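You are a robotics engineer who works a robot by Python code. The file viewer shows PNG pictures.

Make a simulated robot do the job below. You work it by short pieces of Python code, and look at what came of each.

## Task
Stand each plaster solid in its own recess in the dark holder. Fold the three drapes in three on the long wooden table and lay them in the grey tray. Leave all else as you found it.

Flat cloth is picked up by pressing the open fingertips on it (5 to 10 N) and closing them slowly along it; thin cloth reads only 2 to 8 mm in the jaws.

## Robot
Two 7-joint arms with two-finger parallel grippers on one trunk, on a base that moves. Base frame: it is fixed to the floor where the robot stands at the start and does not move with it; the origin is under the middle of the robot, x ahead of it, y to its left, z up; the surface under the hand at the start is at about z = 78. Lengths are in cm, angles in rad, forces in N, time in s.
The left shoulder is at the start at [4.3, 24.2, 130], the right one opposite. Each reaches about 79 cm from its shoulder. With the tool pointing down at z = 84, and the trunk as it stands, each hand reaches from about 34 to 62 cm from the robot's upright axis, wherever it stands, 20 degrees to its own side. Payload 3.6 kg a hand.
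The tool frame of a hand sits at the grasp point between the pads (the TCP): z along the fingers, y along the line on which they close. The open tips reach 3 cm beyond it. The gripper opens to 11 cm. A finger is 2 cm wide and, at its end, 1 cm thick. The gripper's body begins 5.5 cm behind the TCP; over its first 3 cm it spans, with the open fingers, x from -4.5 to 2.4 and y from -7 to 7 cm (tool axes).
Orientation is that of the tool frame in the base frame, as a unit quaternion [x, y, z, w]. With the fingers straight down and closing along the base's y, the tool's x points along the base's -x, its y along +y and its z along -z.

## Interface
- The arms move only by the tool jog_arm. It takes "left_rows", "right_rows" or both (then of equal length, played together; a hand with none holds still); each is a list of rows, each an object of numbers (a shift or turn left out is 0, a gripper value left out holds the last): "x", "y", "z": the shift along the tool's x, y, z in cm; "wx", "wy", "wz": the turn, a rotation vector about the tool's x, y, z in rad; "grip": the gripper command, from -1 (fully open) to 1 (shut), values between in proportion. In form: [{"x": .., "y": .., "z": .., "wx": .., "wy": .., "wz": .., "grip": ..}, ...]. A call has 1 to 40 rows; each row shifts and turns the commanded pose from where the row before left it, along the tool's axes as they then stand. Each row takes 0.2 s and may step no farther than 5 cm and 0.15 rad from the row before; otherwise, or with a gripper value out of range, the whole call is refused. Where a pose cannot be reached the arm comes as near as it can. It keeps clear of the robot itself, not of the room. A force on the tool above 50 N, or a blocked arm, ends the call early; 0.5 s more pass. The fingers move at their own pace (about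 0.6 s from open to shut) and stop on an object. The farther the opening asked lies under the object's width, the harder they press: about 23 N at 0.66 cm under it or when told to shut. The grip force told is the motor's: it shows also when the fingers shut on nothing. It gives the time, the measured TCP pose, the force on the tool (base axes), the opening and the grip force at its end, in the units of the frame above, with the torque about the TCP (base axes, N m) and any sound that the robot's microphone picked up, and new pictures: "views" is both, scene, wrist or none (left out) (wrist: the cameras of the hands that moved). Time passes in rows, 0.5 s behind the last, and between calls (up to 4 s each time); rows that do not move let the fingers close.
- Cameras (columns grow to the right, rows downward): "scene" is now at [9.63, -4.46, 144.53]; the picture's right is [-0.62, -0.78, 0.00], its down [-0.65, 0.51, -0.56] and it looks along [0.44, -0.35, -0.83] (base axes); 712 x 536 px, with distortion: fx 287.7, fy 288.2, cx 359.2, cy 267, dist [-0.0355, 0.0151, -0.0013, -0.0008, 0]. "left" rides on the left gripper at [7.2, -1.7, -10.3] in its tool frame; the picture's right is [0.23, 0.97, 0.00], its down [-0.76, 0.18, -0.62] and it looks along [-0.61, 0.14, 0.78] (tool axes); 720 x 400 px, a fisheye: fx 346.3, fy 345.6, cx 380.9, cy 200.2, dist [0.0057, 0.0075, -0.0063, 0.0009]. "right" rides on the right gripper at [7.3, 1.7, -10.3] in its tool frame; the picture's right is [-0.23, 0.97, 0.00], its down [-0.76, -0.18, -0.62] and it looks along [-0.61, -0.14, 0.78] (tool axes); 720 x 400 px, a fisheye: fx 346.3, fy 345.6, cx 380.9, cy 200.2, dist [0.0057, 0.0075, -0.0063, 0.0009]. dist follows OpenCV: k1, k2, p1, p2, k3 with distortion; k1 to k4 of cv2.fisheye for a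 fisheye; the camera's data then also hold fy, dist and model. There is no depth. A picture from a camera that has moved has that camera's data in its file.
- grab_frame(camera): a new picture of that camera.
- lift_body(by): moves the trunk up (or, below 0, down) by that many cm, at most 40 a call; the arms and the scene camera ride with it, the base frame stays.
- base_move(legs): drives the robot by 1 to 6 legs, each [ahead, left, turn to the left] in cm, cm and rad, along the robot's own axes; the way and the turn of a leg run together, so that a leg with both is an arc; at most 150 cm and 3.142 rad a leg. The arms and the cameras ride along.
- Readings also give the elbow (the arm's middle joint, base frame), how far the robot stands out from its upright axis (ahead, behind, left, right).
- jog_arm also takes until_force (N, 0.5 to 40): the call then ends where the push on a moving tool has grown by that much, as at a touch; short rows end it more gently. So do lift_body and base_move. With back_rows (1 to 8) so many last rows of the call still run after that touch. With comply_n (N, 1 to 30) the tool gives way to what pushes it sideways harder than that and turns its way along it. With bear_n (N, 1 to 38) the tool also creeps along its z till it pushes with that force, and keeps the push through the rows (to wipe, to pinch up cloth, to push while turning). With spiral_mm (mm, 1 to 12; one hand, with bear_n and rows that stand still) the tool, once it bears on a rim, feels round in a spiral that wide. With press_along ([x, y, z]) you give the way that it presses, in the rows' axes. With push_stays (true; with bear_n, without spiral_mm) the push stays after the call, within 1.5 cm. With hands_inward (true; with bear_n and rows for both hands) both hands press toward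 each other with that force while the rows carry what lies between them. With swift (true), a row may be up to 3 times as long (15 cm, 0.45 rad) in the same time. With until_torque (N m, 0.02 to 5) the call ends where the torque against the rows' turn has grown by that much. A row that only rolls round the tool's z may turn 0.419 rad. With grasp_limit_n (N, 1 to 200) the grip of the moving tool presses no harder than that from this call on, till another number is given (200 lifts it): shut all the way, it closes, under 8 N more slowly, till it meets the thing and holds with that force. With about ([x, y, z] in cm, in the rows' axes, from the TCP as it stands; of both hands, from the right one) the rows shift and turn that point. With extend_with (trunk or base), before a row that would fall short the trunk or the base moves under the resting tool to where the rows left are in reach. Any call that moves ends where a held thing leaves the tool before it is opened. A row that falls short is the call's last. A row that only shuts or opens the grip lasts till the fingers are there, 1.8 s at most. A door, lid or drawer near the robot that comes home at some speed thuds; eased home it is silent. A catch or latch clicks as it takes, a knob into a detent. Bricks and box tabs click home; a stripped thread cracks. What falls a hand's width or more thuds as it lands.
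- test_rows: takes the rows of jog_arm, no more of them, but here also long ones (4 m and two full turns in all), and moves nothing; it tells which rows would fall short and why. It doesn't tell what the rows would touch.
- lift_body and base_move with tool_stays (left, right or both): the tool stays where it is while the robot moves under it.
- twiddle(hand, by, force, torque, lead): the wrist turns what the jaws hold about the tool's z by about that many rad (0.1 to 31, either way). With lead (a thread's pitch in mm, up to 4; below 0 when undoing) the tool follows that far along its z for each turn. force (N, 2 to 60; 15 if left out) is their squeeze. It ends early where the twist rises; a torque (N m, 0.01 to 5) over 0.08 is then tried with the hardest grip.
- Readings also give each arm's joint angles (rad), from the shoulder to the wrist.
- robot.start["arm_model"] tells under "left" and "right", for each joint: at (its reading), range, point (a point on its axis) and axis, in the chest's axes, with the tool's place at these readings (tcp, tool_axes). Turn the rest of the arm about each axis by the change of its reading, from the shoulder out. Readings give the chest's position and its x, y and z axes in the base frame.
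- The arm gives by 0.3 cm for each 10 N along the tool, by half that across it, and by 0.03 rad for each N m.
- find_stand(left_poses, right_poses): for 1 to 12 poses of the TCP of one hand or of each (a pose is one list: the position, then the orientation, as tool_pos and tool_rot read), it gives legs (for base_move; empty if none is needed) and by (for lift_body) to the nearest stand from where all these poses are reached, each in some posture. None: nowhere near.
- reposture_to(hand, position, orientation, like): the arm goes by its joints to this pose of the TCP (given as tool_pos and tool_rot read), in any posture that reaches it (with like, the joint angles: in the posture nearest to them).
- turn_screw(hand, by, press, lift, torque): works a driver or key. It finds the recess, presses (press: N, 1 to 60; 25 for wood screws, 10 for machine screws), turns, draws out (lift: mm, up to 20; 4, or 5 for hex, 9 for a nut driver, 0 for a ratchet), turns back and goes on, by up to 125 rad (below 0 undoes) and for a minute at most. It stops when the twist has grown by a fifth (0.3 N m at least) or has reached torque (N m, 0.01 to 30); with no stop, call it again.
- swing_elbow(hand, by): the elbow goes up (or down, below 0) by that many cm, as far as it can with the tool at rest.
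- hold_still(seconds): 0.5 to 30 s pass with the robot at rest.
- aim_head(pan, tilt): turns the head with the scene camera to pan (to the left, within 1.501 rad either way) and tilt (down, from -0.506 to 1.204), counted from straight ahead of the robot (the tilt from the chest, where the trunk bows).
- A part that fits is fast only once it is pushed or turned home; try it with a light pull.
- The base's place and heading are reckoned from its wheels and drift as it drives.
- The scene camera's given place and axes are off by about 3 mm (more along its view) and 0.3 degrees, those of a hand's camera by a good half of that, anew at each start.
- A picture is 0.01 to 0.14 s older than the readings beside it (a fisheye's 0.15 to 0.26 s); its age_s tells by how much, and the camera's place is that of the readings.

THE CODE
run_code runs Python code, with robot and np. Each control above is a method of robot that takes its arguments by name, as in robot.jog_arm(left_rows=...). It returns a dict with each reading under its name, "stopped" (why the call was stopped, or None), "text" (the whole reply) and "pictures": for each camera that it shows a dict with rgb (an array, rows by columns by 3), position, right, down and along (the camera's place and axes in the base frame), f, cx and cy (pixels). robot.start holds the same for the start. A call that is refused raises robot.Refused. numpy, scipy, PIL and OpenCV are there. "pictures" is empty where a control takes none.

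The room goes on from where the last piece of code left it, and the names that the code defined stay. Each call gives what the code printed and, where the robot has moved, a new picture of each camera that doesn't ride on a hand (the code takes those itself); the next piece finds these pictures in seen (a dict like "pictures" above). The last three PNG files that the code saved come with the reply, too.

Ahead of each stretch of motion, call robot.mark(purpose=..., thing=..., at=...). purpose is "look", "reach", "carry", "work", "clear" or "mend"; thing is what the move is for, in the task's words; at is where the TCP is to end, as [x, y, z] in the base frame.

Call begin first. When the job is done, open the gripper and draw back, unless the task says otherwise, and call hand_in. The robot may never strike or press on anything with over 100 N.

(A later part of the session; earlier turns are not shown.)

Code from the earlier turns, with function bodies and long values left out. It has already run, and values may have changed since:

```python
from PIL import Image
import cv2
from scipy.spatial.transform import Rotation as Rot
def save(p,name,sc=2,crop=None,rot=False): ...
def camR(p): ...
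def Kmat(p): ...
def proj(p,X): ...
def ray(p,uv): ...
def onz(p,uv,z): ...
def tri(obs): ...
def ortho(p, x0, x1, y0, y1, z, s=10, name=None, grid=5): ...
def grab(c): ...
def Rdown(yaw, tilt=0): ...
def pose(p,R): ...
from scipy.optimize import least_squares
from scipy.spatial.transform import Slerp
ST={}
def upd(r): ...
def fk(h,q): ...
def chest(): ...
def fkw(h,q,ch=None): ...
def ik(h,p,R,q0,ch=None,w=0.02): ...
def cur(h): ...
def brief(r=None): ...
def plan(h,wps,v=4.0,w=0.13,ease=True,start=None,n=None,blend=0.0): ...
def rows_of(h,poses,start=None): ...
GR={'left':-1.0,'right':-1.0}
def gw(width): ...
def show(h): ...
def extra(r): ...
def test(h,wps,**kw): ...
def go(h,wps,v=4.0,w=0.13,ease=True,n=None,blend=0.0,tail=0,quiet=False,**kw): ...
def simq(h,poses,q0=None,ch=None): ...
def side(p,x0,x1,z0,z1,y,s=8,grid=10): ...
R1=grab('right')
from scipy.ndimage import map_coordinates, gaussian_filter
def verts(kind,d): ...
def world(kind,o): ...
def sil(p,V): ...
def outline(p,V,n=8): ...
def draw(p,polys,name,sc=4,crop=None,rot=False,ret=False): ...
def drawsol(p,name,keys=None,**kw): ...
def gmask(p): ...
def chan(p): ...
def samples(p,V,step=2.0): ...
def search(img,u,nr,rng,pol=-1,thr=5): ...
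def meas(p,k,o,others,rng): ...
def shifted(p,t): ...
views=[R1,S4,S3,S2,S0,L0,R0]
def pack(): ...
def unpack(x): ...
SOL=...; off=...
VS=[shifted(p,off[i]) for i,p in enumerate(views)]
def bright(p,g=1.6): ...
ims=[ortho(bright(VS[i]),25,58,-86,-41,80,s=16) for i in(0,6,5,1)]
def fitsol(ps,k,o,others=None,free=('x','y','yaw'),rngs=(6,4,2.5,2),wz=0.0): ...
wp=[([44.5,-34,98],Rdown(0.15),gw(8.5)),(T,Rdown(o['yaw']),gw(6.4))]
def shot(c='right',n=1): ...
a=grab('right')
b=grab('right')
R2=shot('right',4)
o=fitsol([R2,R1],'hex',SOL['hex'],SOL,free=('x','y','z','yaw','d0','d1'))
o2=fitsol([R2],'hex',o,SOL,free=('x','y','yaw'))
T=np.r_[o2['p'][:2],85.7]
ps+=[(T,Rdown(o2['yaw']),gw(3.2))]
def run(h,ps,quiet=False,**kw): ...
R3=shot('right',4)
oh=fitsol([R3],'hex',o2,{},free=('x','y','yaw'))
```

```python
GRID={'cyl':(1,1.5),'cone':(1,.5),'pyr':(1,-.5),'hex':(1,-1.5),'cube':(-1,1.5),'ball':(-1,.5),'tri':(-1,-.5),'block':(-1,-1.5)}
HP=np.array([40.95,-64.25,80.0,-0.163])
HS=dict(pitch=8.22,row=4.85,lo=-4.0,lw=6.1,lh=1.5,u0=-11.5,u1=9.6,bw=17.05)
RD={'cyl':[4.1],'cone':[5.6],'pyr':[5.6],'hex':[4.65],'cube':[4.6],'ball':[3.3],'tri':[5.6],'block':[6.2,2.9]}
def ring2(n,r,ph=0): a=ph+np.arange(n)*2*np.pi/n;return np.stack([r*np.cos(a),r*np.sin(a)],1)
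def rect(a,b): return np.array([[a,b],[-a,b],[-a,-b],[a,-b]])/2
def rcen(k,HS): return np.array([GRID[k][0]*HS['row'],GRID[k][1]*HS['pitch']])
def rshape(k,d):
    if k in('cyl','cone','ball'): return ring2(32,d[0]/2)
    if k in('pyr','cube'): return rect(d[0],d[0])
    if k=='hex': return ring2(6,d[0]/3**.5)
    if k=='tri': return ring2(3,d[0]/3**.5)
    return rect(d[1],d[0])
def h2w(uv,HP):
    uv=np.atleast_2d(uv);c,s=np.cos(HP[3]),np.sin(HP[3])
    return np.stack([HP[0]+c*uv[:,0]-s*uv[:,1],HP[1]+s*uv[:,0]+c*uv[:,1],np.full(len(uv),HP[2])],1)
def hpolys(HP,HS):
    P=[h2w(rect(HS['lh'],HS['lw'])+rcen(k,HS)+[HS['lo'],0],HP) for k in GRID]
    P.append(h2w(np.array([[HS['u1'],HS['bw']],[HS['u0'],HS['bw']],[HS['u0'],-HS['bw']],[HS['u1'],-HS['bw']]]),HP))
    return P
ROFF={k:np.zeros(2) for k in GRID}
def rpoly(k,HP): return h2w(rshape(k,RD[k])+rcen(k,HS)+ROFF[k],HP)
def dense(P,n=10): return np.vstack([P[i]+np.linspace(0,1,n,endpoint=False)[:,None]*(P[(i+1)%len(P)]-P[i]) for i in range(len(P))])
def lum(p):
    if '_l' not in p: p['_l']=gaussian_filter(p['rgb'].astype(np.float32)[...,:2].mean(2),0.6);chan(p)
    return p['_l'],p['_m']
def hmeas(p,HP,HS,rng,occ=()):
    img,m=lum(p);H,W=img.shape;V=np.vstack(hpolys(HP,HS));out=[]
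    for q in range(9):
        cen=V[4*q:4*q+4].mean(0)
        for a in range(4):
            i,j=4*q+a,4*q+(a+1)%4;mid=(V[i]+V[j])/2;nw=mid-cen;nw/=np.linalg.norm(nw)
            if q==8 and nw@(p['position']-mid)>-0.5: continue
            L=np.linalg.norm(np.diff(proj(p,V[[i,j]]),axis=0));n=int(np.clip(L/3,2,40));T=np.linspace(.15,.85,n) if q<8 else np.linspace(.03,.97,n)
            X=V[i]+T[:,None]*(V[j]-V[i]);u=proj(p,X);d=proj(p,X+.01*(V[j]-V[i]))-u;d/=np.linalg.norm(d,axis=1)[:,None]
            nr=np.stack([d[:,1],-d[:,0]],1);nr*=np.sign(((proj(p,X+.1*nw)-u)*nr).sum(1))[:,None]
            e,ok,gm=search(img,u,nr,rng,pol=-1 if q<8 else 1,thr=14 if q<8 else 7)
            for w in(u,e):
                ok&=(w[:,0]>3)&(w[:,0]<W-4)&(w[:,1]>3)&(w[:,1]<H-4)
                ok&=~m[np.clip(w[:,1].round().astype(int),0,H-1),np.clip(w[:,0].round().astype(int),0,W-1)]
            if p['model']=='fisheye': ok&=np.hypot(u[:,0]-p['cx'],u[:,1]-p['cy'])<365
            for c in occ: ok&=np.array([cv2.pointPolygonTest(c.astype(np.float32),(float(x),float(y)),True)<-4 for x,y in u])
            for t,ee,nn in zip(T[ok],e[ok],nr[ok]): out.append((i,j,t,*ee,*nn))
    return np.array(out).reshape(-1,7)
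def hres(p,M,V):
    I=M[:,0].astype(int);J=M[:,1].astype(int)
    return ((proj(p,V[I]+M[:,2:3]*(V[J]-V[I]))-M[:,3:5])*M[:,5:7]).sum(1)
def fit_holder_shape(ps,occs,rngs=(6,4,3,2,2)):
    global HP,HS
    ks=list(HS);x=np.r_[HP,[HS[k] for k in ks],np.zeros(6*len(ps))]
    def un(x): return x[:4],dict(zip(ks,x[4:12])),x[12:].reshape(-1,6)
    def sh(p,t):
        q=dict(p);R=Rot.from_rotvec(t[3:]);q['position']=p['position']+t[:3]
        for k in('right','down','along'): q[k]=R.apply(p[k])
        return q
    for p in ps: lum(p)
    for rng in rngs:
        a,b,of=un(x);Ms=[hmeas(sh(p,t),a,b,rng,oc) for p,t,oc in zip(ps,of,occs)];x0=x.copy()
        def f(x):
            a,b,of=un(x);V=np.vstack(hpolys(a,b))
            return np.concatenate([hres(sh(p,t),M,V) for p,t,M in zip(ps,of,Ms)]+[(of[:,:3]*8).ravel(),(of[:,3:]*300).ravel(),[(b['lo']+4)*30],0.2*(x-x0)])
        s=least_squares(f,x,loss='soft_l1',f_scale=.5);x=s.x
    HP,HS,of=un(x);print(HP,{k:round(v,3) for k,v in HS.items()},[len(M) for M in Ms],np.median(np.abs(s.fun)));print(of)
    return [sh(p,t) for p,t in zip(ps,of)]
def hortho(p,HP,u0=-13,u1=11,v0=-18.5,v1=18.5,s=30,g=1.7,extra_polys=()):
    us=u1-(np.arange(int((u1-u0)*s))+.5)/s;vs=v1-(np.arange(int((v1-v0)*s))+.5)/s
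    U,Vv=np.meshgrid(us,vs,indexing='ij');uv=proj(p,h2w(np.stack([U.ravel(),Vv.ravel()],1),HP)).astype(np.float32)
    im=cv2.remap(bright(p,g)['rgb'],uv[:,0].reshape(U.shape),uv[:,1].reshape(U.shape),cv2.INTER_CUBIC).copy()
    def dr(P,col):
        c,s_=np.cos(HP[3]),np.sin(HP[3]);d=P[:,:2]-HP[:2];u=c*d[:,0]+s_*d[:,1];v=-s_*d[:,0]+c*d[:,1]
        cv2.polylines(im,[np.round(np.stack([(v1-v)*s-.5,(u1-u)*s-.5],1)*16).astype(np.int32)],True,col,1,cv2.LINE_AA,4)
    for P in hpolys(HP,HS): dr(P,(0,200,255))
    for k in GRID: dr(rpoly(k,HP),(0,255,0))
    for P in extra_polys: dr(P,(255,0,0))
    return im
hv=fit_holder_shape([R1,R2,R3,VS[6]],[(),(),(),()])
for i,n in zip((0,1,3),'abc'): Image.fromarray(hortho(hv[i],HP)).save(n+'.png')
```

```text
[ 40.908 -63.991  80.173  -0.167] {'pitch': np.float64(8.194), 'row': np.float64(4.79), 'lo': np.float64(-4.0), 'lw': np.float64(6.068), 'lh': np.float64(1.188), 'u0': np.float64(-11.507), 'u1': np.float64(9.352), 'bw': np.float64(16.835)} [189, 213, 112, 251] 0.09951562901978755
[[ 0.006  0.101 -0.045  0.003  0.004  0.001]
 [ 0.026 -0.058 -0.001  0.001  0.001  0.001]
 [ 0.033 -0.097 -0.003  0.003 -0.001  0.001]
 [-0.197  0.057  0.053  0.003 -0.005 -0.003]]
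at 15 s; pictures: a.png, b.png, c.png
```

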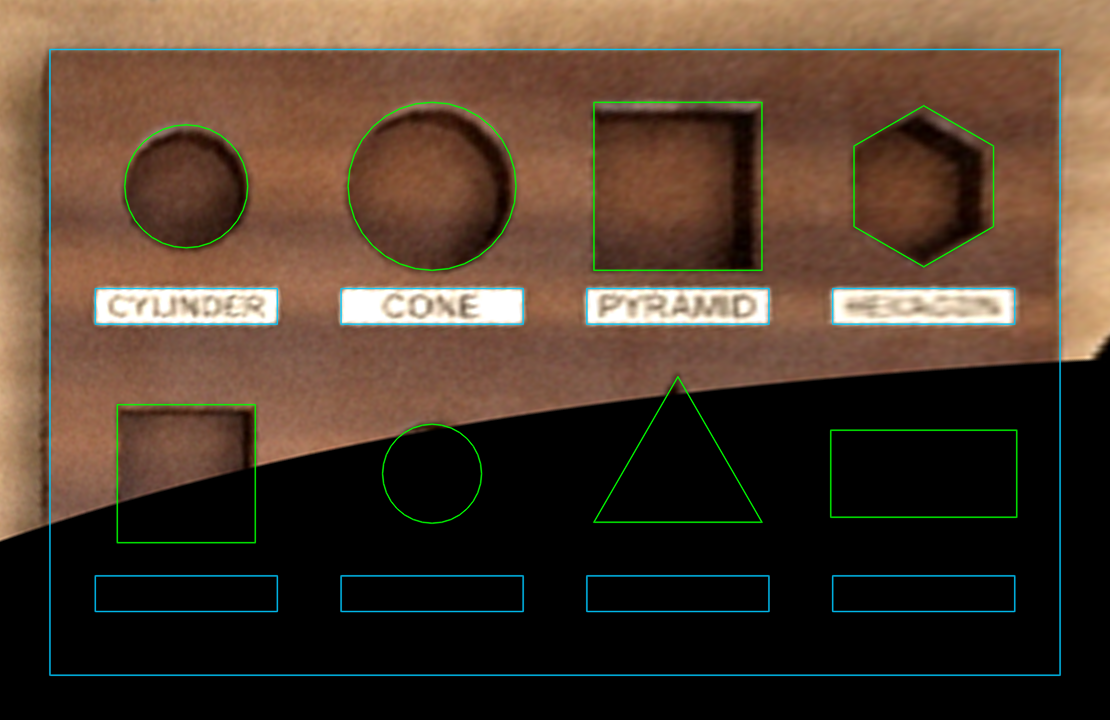

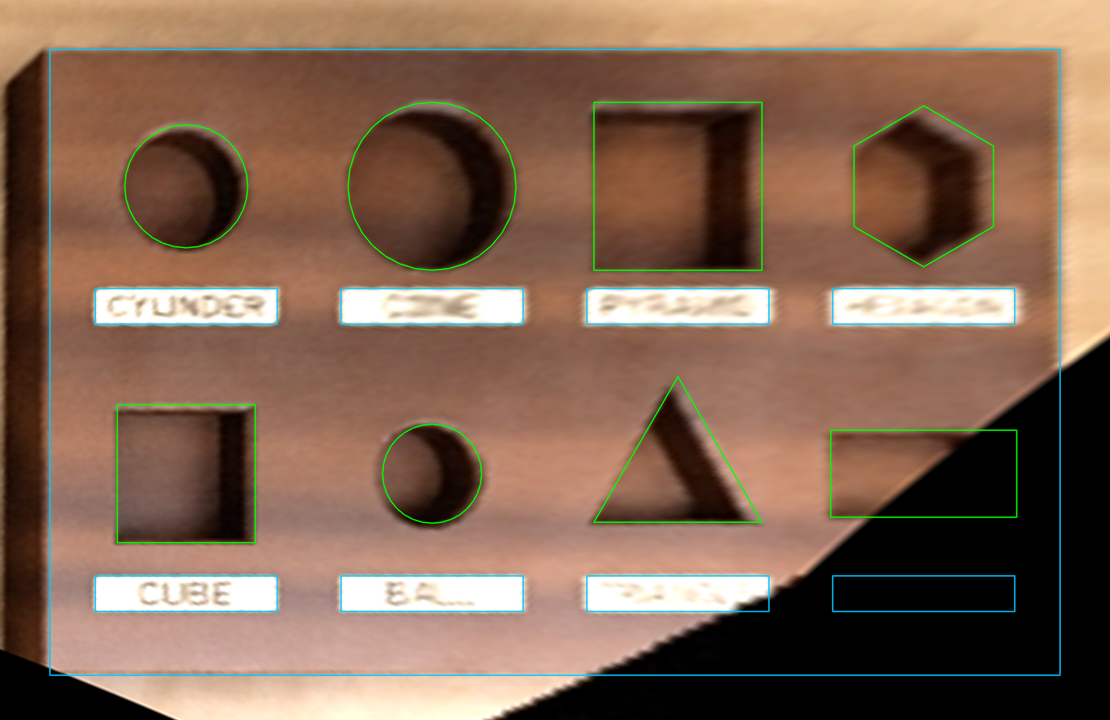

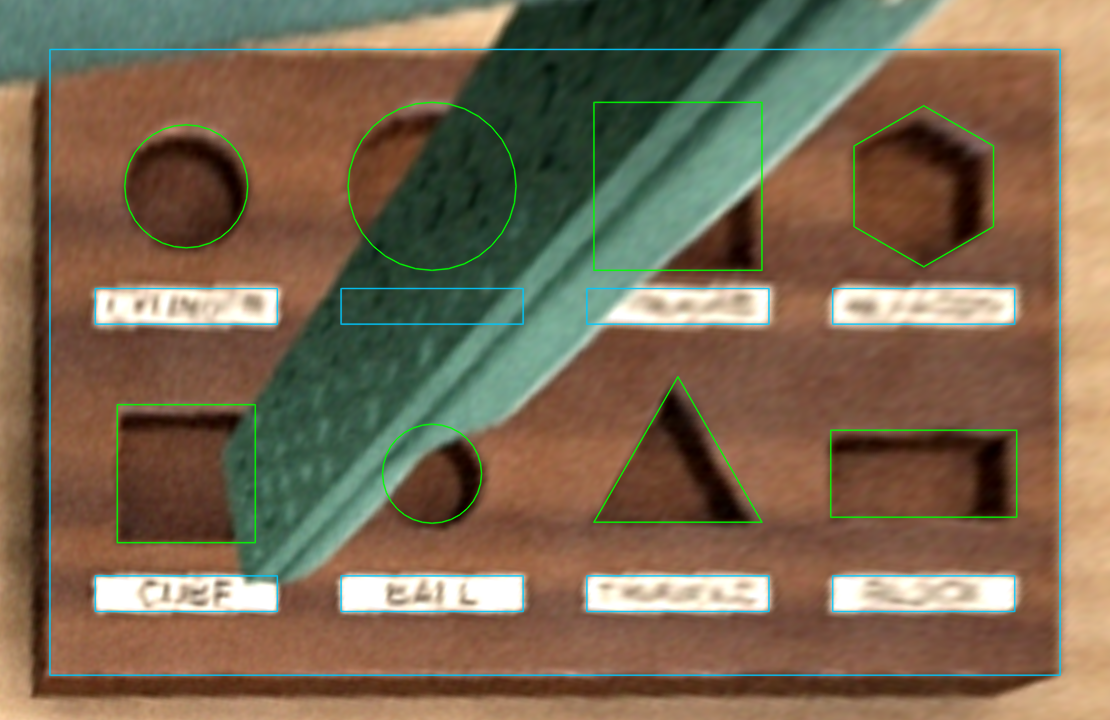

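```python
def objR(o): return Rot.from_rotvec([*o.get('tilt',[0,0]),0])*Rot.from_euler('z',o['yaw'])
def inhand(o):
    p,R=cur('right');return R.inv().apply(o['p']-p),R.inv()*objR(o)
def predicted(ih,d):
    p,R=cur('right');Ro=R*ih[1];z=Ro.apply([0,0,1]);ax=np.cross([0,0,1],z);tilt=ax/max(np.linalg.norm(ax),1e-9)*np.arcsin(np.linalg.norm(ax))
    yaw=(Rot.from_rotvec(tilt).inv()*Ro).as_rotvec()[2]
    return dict(p=p+R.apply(ih[0]),yaw=yaw,tilt=list(tilt[:2]),d=d)
def tool_for(ih,p,yaw):
    R=Rot.from_euler('z',yaw)*ih[1].inv();return np.array(p)-R.apply(ih[0]),R
def fit_holder(p,occ,rngs=(5,3,2,2),wz=6):
    x=HP.copy();lum(p)
    for rng in rngs:
        M=hmeas(p,x,HS,rng,occ)
        s=least_squares(lambda x:np.r_[hres(p,M,np.vstack(hpolys(x,HS))),(x-HP)*[.5,.5,wz,30]],x,loss='soft_l1',f_scale=.5);x=s.x
    print('holder',x,'delta',x-HP,'n',len(M),'mad %.2f'%np.median(np.abs(s.fun)));return x
def rtarget(k,hp): return h2w(rcen(k,HS)+ROFF[k],hp)[0]
def foot(k,o):
    V=world(k,o);return V[np.abs(verts(k,o['d'])[:,2])<1e-6]
def check_place(k,ih,d,placed=(),free=('x','y','yaw')):
    p=shot('right',4);o=fitsol(p,k,predicted(ih,d),{},free=free,rngs=(4,2.5,2))
    occ=[outline(p,world(k,o))]+[outline(p,world(j,PL[j])) for j in PL if j!=k]
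    hp=fit_holder(p,occ)
    t=rtarget(k,hp);print('target',t,'object-target',o['p']-t)
    draw(p,[occ[0],proj(p,dense(rpoly(k,hp)))]+[proj(p,dense(P)) for P in hpolys(hp,HS)],'a.png',sc=2,crop=(0,0,720,400),rot=True)
    c=rcen(k,HS)
    Image.fromarray(hortho(p,hp,c[0]-6,c[0]+6,c[1]-9,c[1]+9,s=50,extra_polys=[foot(k,o)] if k!='ball' else [])).save('b.png')
    return p,o,hp
PL={}
ih=inhand(oh);print(ih[0])
t=rtarget('hex',HP);Tp,Rp=tool_for(ih,t+[0,0,2.5],HP[3]);p0,R0_=cur('right')
wp=[(p0+[0,-.3,4.5],None),(p0+[0.3,-10,5.5],None),(Tp+[0,5,1.8],Rp),(Tp,Rp)]
test('right',wp,blend=.8)
robot.mark(purpose='carry',thing='plaster hexagonal prism',at=list(Tp-[0,0,3.6]))
r=go('right',wp,blend=.8)
p,o,hp=check_place('hex',ih,oh['d'])
```

```text
[ 0.038 -0.123  6.382]
15 rows: every row is in reach
t 18.8 stop None right pos [43.65, -76.85, 89.09] rot [0.091, 0.996, 0.001, 0.002] F [-0.1, 0.2, -1.1] T [-0.03, 0.01, 0.0] w 4.16 gf 22.5 q [-0.641, 0.845, 1.035, 1.47, 1.723, -2.005, 0.579] elb [16.42, -66.82, 107.59] chest [4.74, -18.04, 122.47]
  >> right joints allow a turn about the tool's z of: [2.443, -3.491]
hex p [ 43.629 -76.949  82.708] yaw -0.162 tilt [-0.002  0.   ] d [4.365 7.776] n 87 mad 0.19 sd [0.005 0.005 0.005]
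holder [ 40.669 -63.852  80.414  -0.165] delta [-0.239  0.14   0.24   0.002] n 166 mad 0.41
target [ 43.38  -76.761  80.414] object-target [ 0.249 -0.188  2.294]
at 19 s; pictures: scene, a.png, b.png
```

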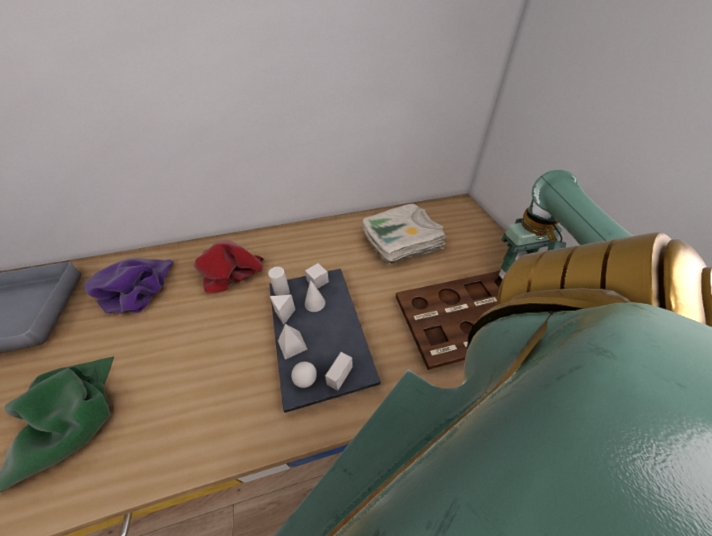

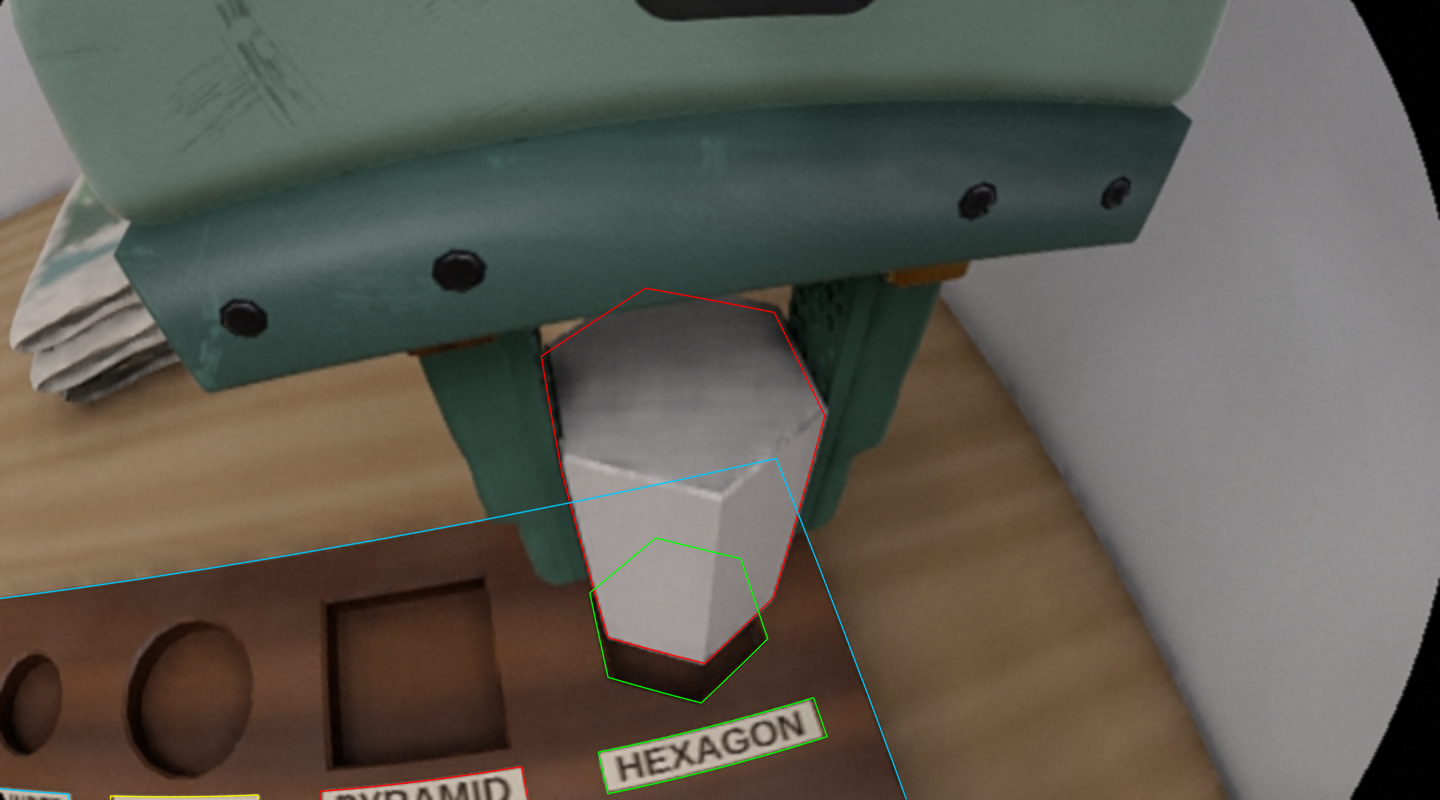

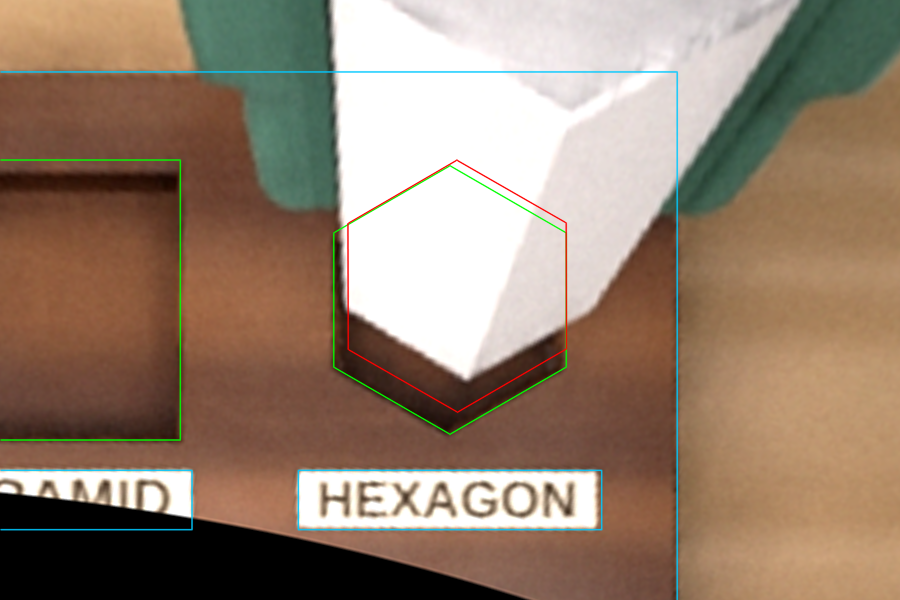

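```python
def insert(k,o,hp,yaw,depth=1.5,f=4,name=None):
    ih=inhand(o);t=rtarget(k,hp)
    Tp,Rp=tool_for(ih,t,yaw);p0,R0_=cur('right');h0=p0[2]-Tp[2]
    zs=list(np.linspace(h0,0.7,max(2,int(np.ceil((h0-.7)/.5)))+1)[1:])+list(np.arange(0.4,-depth-.01,-.25))
    sl=Slerp([0,1],Rot.concatenate([R0_,Rp]));ps=[]
    for i,z in enumerate(zs):
        a=min(1,(i+1)/2);xy=p0[:2]+(Tp[:2]-p0[:2])*a;ps.append((np.r_[xy,Tp[2]+z],sl(a),GR['right']))
    robot.mark(purpose='carry',thing=name or k,at=list(Tp-[0,0,1.1]))
    r=run('right',ps,until_force=f)
    on=predicted(ih,o['d']);print('base below top by',t[2]-on['p'][2],'xy err',on['p'][:2]-t[:2]);return on
on=insert('hex',o,hp,hp[3],name='plaster hexagonal prism')
p=shot('right',3);save(p,'a.png',2,rot=True)
```

```text
t 21.7 stop stopped in row 12 (right hand): the force on the tool changed by as much as was asked; the commanded pose now lies on the row's line, as far along as the tool got right pos [43.45, -76.64, 86.08] rot [0.091, 0.996, 0.0, 0.003] F [0.7, -1.2, -0.7] T [-0.05, -0.04, 0.02] w 4.16 gf 22.5 q [-0.567, 0.803, 0.972, 1.431, 1.627, -1.946, 0.517] elb [16.5, -65.81, 105.79] chest [4.72, -18.04, 122.55]
  >> right joints allow a turn about the tool's z of: [2.443, -3.491]
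  >> stopped in row 12 (right hand): the force on the tool changed by as much as was asked; the commanded pose now lies on the row's line, as far along as the tool got
base below top by 0.7155537869123947 xy err [0.06  0.008]
at 22 s; pictures: scene, a.png
```

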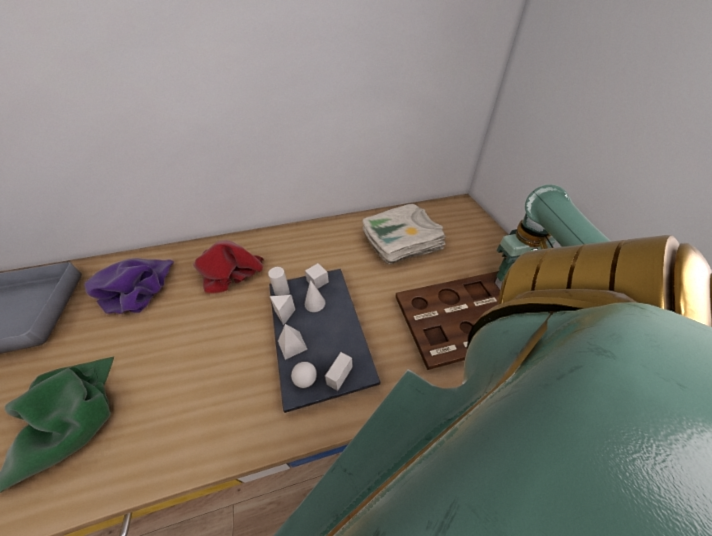

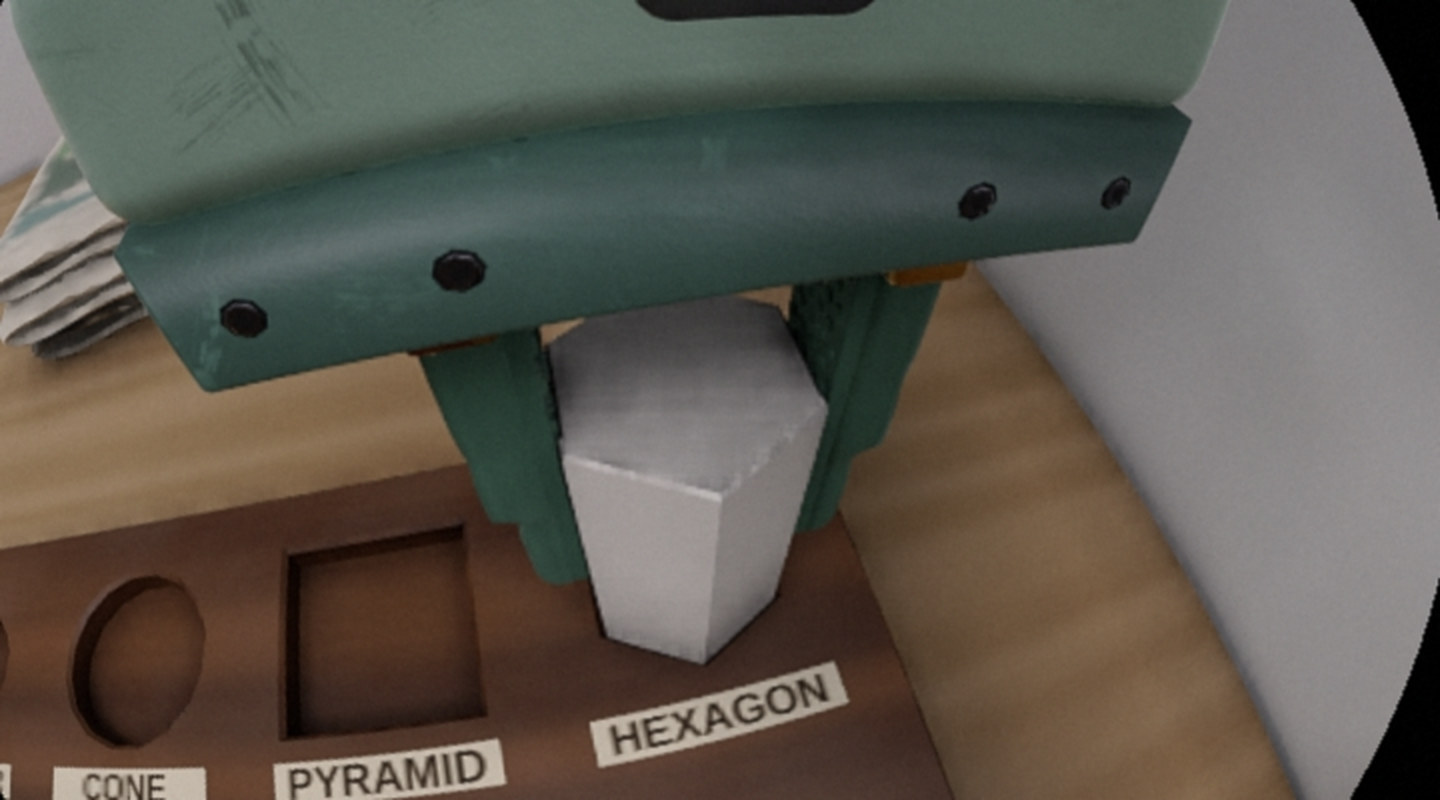

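```python
o1=fitsol(p,'hex',on,{},rngs=(3,2))
hp1=fit_holder(p,[outline(p,world('hex',o1))]);print(o1['p']-rtarget('hex',hp1))
P=h2w(rect(5.35,5.35)+rcen('pyr',HS),hp1);P2=h2w(ring2(32,2.68)+rcen('cone',HS),hp1)
draw(bright(p,2.2),[proj(p,dense(rpoly('pyr',hp1))),proj(p,dense(P-[0,0,.8])),proj(p,dense(P-[0,0,1.2])),proj(p,P2-[0,0,.8]),proj(p,dense(foot('hex',o1)))],'a.png',sc=None,rot=True);
```

```text
hex p [ 43.432 -76.739  79.698] yaw -0.164 tilt [-0.004 -0.001] d [4.365 7.776] n 87 mad 0.14 sd [0.005 0.005 0.005]
holder [ 40.671 -63.812  80.328  -0.166] delta [-0.237  0.179  0.155  0.   ] n 214 mad 0.48
[ 0.074 -0.013 -0.63 ]
at 22 s; pictures: a.png
```

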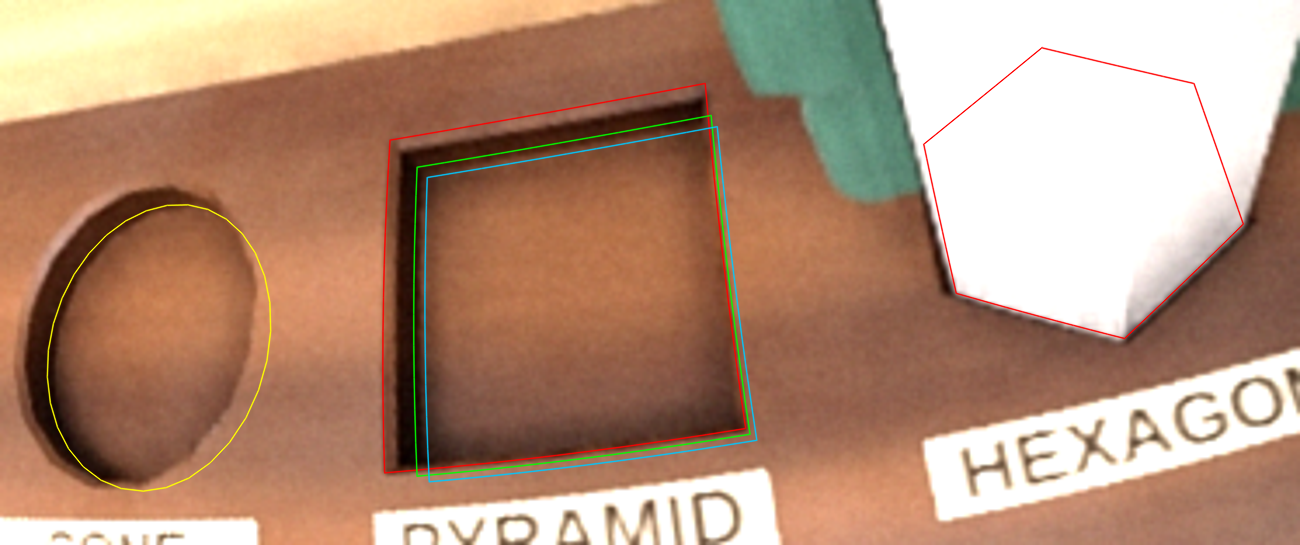

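```python
NAME={'hex':'plaster hexagonal prism','block':'plaster block','pyr':'plaster pyramid','tri':'plaster triangular prism','cone':'plaster cone','ball':'plaster ball','cyl':'plaster cylinder','cube':'plaster cube'}
def release_and_reach(k,on,wrel,zup,k2,yaw2,w2,zpre,via=()):
    PL[k]=on;p0,R0_=cur('right');o=SOL[k2];T=np.r_[o['p'][:2],zpre];R2_=Rdown(yaw2)
    robot.mark(purpose='clear',thing=NAME[k],at=[p0[0],p0[1],zup])
    run('right',[(p0-[0,0,.08],R0_,gw(wrel))],quiet=True)
    p0,R0_=cur('right')
    robot.mark(purpose='reach',thing=NAME[k2],at=list(T))
    d=T-p0;d[2]=0;d/=np.linalg.norm(d)
    wp=[(np.r_[p0[:2],zup],None,None),(np.r_[p0[:2],zup+1.0]+d*4,None,None)]+list(via)+[(np.r_[T[:2],max(zup+.5,zpre+1.5)]-d*4,R2_,gw(w2)),(T,R2_,gw(w2))]
    t=robot.test_rows(right_rows=rows_of('right',plan('right',wp,blend=.5)))['text']
    if 'every row' not in t: print(t);return None
    go('right',wp,blend=.5)
    p=shot('right',4);rest={j:SOL[j] for j in SOL if j not in PL}
    drawsol(p,'a.png',keys=list(rest),sc=2,crop=(0,0,720,400),rot=True)
    return p
for k in SOL:
    if k!='hex': SOL[k]['p'][2]=79.3;SOL[k]['p'][0]-=0.12
pb=release_and_reach('hex',o1,5.6,92.5,'block',SOL['block']['yaw']+np.pi/2,7.6,89.8,via=[([43,-50,94],None,None)])
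rest={j:SOL[j] for j in SOL if j not in PL}
ob=fitsol([pb,R1],'block',SOL['block'],rest,free=('x','y','z','yaw','d0','d1','d2'))
ob=fitsol([pb],'block',ob,rest)
```

```text
>> right joints allow a turn about the tool's z of: [2.443, -3.491]
t 26.8 stop None right pos [38.83, -27.42, 90.08] rot [-0.311, 0.951, 0.004, 0.002] F [0.2, -0.1, 0.2] T [0.01, 0.02, -0.01] w 7.67 gf 0.0 q [-1.114, 2.372, 0.593, 2.36, 1.459, -1.031, 1.682] elb [46.1, -48.19, 128.08] chest [4.72, -18.04, 122.63]
  >> right joints allow a turn about the tool's z of: [1.222, -4.712]
block p [ 38.913 -26.963  78.754] yaw -0.929 tilt [0. 0.] d [6.088 2.757 4.431] n 248 mad 0.22 sd [0.016 0.01  0.058 0.002 0.016 0.023 0.056]
block p [ 38.923 -26.959  78.754] yaw -0.931 tilt [0. 0.] d [6.088 2.757 4.431] n 161 mad 0.07 sd [0.004 0.004 0.002]
at 27 s; pictures: scene, a.png
```

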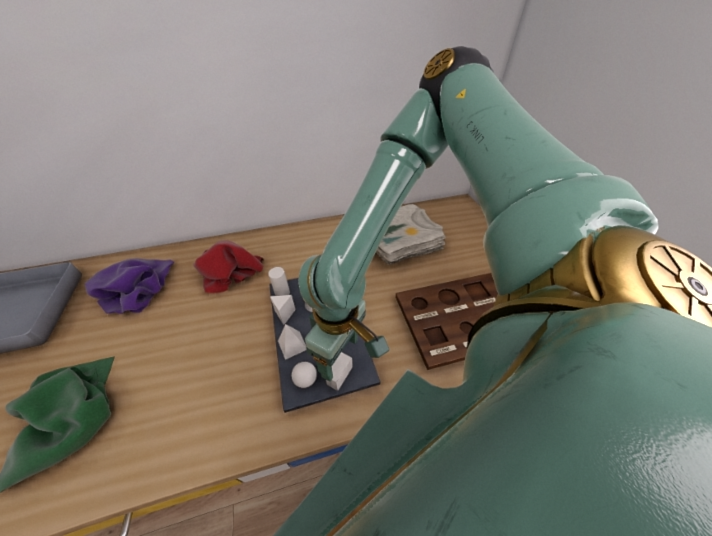

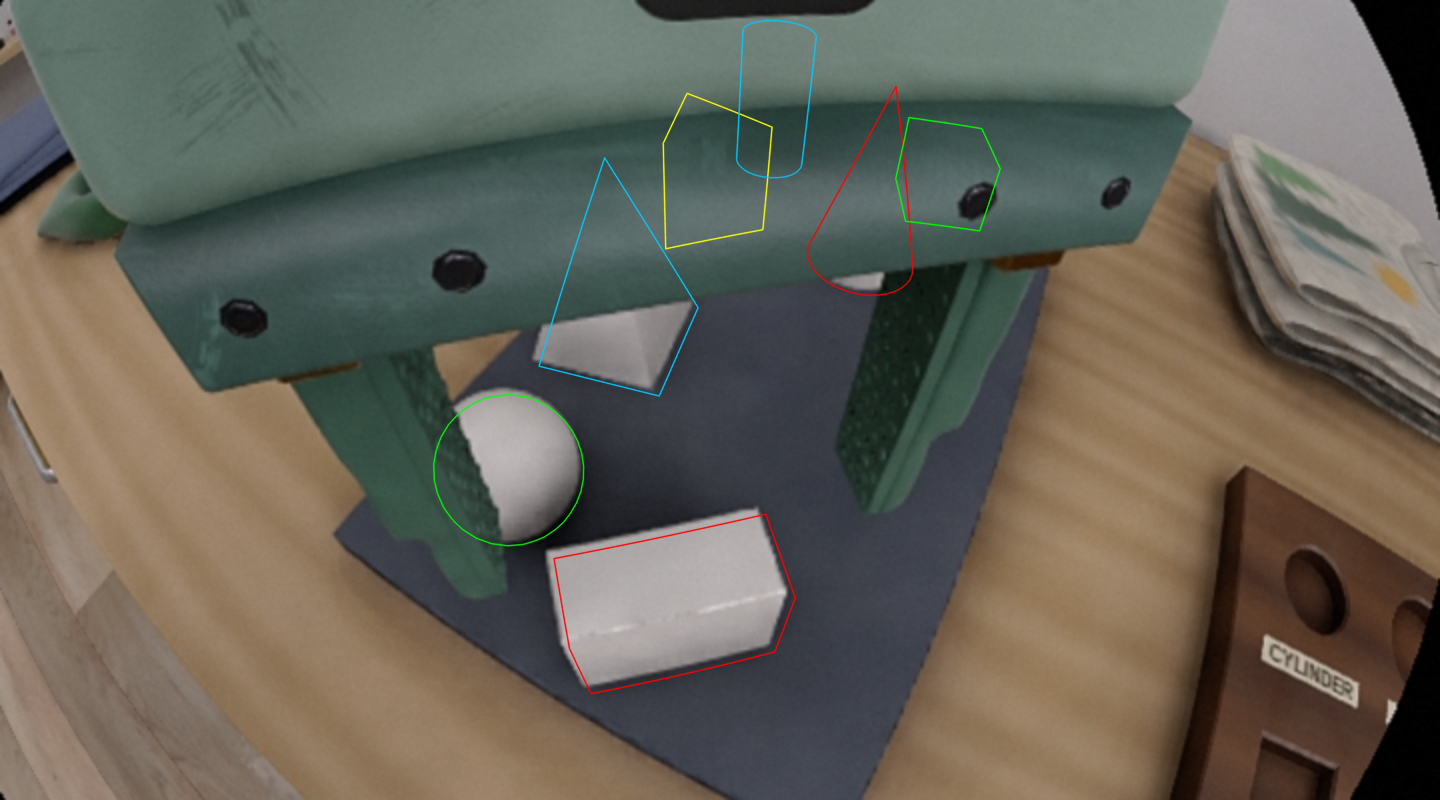

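```python
r=robot.grab_frame(camera='right');print(r['text'][:900]);print(r['pictures']['right']['position'],pb['position'])
pb=shot('right',4)
o=dict(SOL['block']);o['p']=np.array([38.8,-27.1,79.25])
ob=fitsol([pb],'block',o,rest,free=('x','y','yaw','d0','d1','d2'))
print(fit_holder(pb,[]))
```

```text
taken
[ 31.93 -30.47 100.45] [ 31.93 -30.47 100.45]
block p [ 38.761 -27.04   79.25 ] yaw -0.931 tilt [0. 0.] d [5.956 2.684 4.34 ] n 164 mad 0.07 sd [0.013 0.007 0.002 0.015 0.026 0.049]
holder [ 41.079 -63.697  80.213  -0.166] delta [0.171 0.295 0.04  0.001] n 50 mad 0.10
[ 41.079 -63.697  80.213  -0.166]
at 27 s; pictures: none, as the robot has not moved
```

```python
def grasp(k,o,yaw,htip,wshut,dxy=(0,0),v=2.5):
    SOL[k]=o;T=np.r_[o['p'][:2]+np.array(dxy),o['p'][2]+htip+3];R=Rdown(yaw);p0,_=cur('right')
    robot.mark(purpose='reach',thing=NAME[k],at=list(T))
    ps=plan('right',[(np.r_[T[:2],p0[2]-1.5],R),(T,R)],v=v)+[(T,R,gw(wshut))]
    run('right',ps)
    p=shot('right',4);rest={j:SOL[j] for j in SOL if j not in PL}
    oh=fitsol(p,k,o,rest,rngs=(5,3,2));ih=inhand(oh);print('inhand',ih[0])
    draw(p,[outline(p,world(k,oh))],'c.png',sc=1.5,crop=(0,0,720,400),rot=True)
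    return oh,ih
def carry(k,oh,ih,yaw,zc,via=(),hover=2.5,free=('x','y','yaw'),bias=(-.2,.15,.15)):
    t=rtarget(k,HP)+bias;Tp,Rp=tool_for(ih,t+[0,0,hover],yaw);p0,R0_=cur('right');dz=p0[2]-oh['p'][2]
    d=Tp-p0;d[2]=0;d/=np.linalg.norm(d);zt=zc+dz
    wp=[(np.r_[p0[:2],zt-1],None),(np.r_[p0[:2],zt]+3*d,None)]+[(np.r_[v[:2],zt],None) for v in via]+[(np.r_[Tp[:2],max(zt,Tp[2]+1.5)]-2*d,Rp),(np.r_[Tp[:2],max(zt-2,Tp[2]+.7)],Rp),(Tp,Rp)]
    # spread the turn over the level part of the way
    P=np.array([w[0] for w in wp]);cum=np.r_[0,np.cumsum(np.linalg.norm(np.diff(P[1:-2],axis=0),axis=1))];sl=Slerp([0,cum[-1]],Rot.concatenate([R0_,Rp]))
    for i,c in enumerate(cum): wp[1+i]=(wp[1+i][0],sl(c))
    t=robot.test_rows(right_rows=rows_of('right',plan('right',wp,blend=.6)))['text']
    if 'every row' not in t: print(t);return None
    robot.mark(purpose='carry',thing=NAME[k],at=list(Tp-[0,0,hover+.8]))
    go('right',wp,blend=.6)
    return check_place(k,ih,oh['d'],free=free)
oh,ih=grasp('block',ob,ob['yaw']+np.pi/2,1.9,5.0)
if ST['right_gripper_width']>5.5: p,o,hp=carry('block',oh,ih,HP[3]-np.pi/2,84,via=[(42,-45),(40,-60)])
```

```text
t 27.9 stop None right pos [38.82, -27.08, 85.79] rot [-0.315, 0.949, -0.001, -0.003] F [0.1, -0.1, 0.1] T [0.01, 0.01, 0.0] w 7.67 gf 0.0 q [-1.159, 2.562, 0.457, 2.267, 1.283, -0.82, 1.778] elb [47.29, -42.6, 127.71] chest [4.73, -18.04, 122.54]
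  >> right hand out of reach, approached as far as the arm can: row 3 (row 3: joint 1, 2 at its end (1 is at the shoulder); short by 0.9 cm and 0.0 rad)
  >> right joints allow a turn about the tool's z of: [1.222, -4.712]
block p [ 38.811 -26.98   79.25 ] yaw -0.936 tilt [0. 0.] d [5.956 2.684 4.34 ] n 201 mad 0.70 sd [0.006 0.005 0.004]
inhand [-0.093  0.085  6.54 ]
t 31.4 stop None right pos [33.85, -75.26, 89.24] rot [0.081, 0.997, 0.0, -0.003] F [0.0, 0.0, -0.5] T [0.0, 0.01, 0.0] w 5.72 gf 22.8 q [0.614, 2.1, -1.77, 1.777, 2.381, -0.499, -0.112] elb [22.31, -67.8, 133.68] chest [4.73, -18.05, 122.55]
  >> right joints allow a turn about the tool's z of: [3.491, -3.316]
block p [ 33.837 -75.334  82.7  ] yaw -1.707 tilt [-0.001 -0.   ] d [5.956 2.684 4.34 ] n 54 mad 0.29 sd [0.009 0.007 0.005]
holder [ 40.96  -64.07   80.197  -0.166] delta [ 0.052 -0.078  0.024  0.   ] n 384 mad 0.31
target [ 34.199 -75.396  80.197] object-target [-0.362  0.062  2.503]
at 31 s; pictures: scene, c.png, a.png, b.png
```

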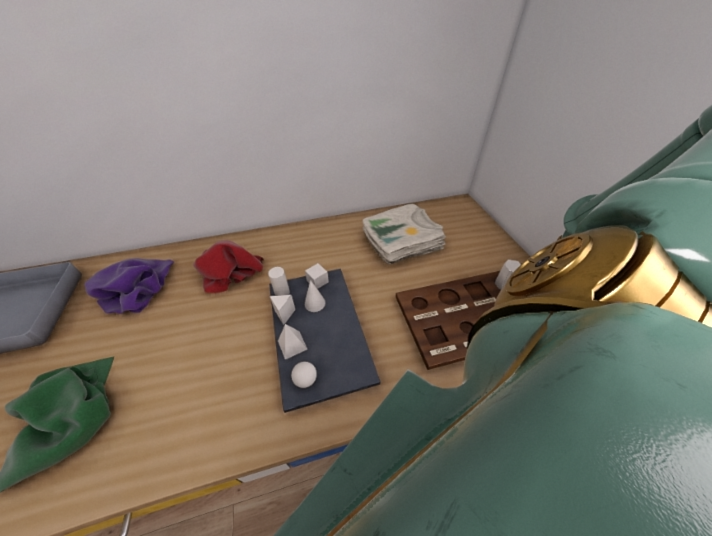

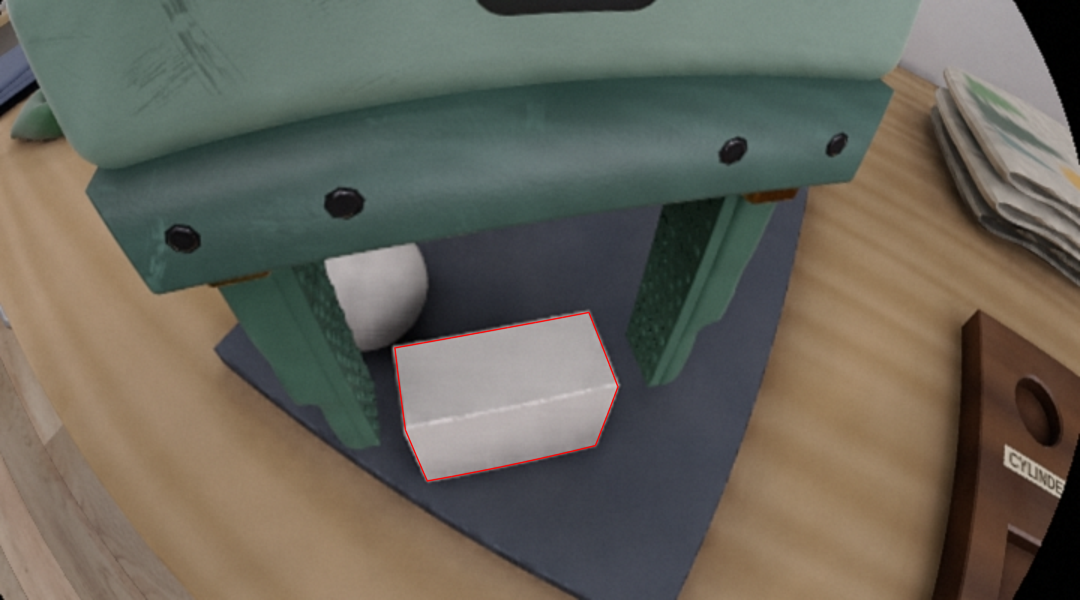

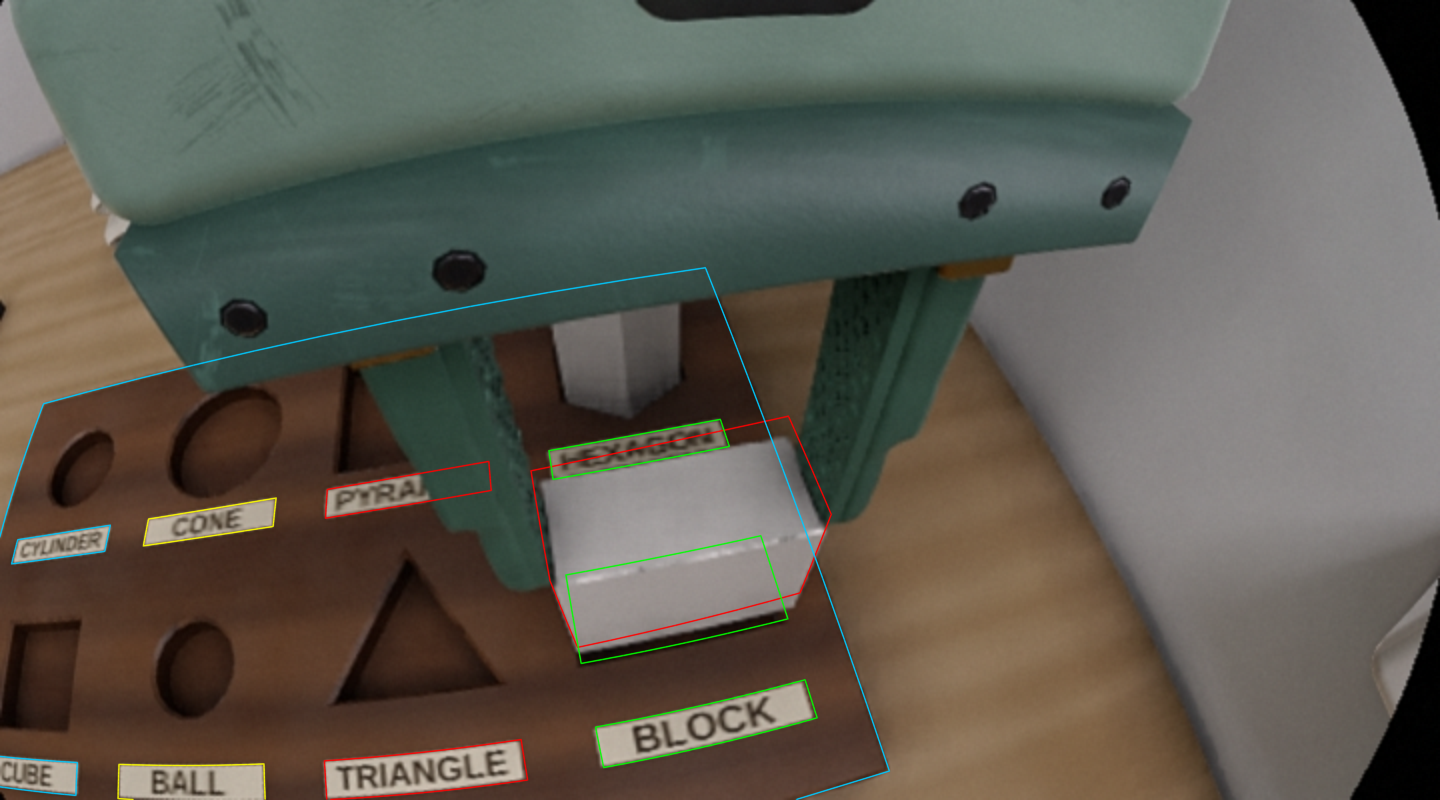

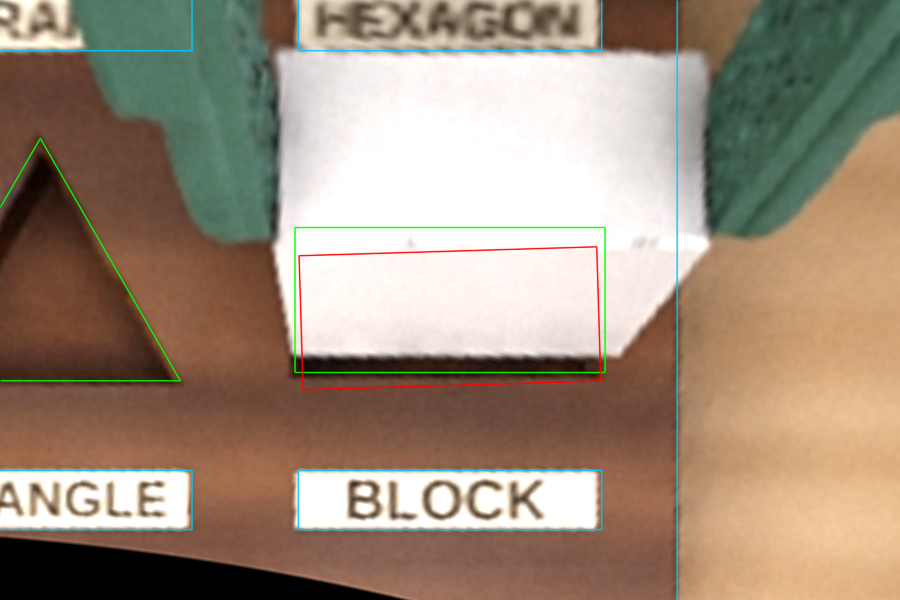

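```python
o=dict(o);o['p']=o['p']+[0,0,-.8];o['yaw']=-1.737
o=fitsol(p,'block',o,{},free=('x','y','z','yaw','tx','ty'),rngs=(7,5,3,2,2))
o_b=fitsol(p,'block',dict(o,tilt=[0,0]),{},free=('x','y','z','yaw'),rngs=(3,2,2))
draw(p,[outline(p,world('block',o)),outline(p,world('block',o_b)),proj(p,dense(world('block',o)[4:]))],'a.png',sc=None,rot=True)
print(inhand(o)[0],o['p']-rtarget('block',hp),hp[3]-np.pi/2)
```

```text
block p [ 33.863 -75.303  81.927] yaw -1.733 tilt [0.016 0.003] d [5.956 2.684 4.34 ] n 152 mad 0.09 sd [0.007 0.012 0.021 0.003 0.004 0.003]
block p [ 33.856 -75.334  81.955] yaw -1.739 tilt [0. 0.] d [5.956 2.684 4.34 ] n 151 mad 0.14 sd [0.008 0.007 0.016 0.002]
[-0.063 -0.037  7.312] [-0.336  0.093  1.73 ] -1.7372898088976123
at 31 s; pictures: a.png
```

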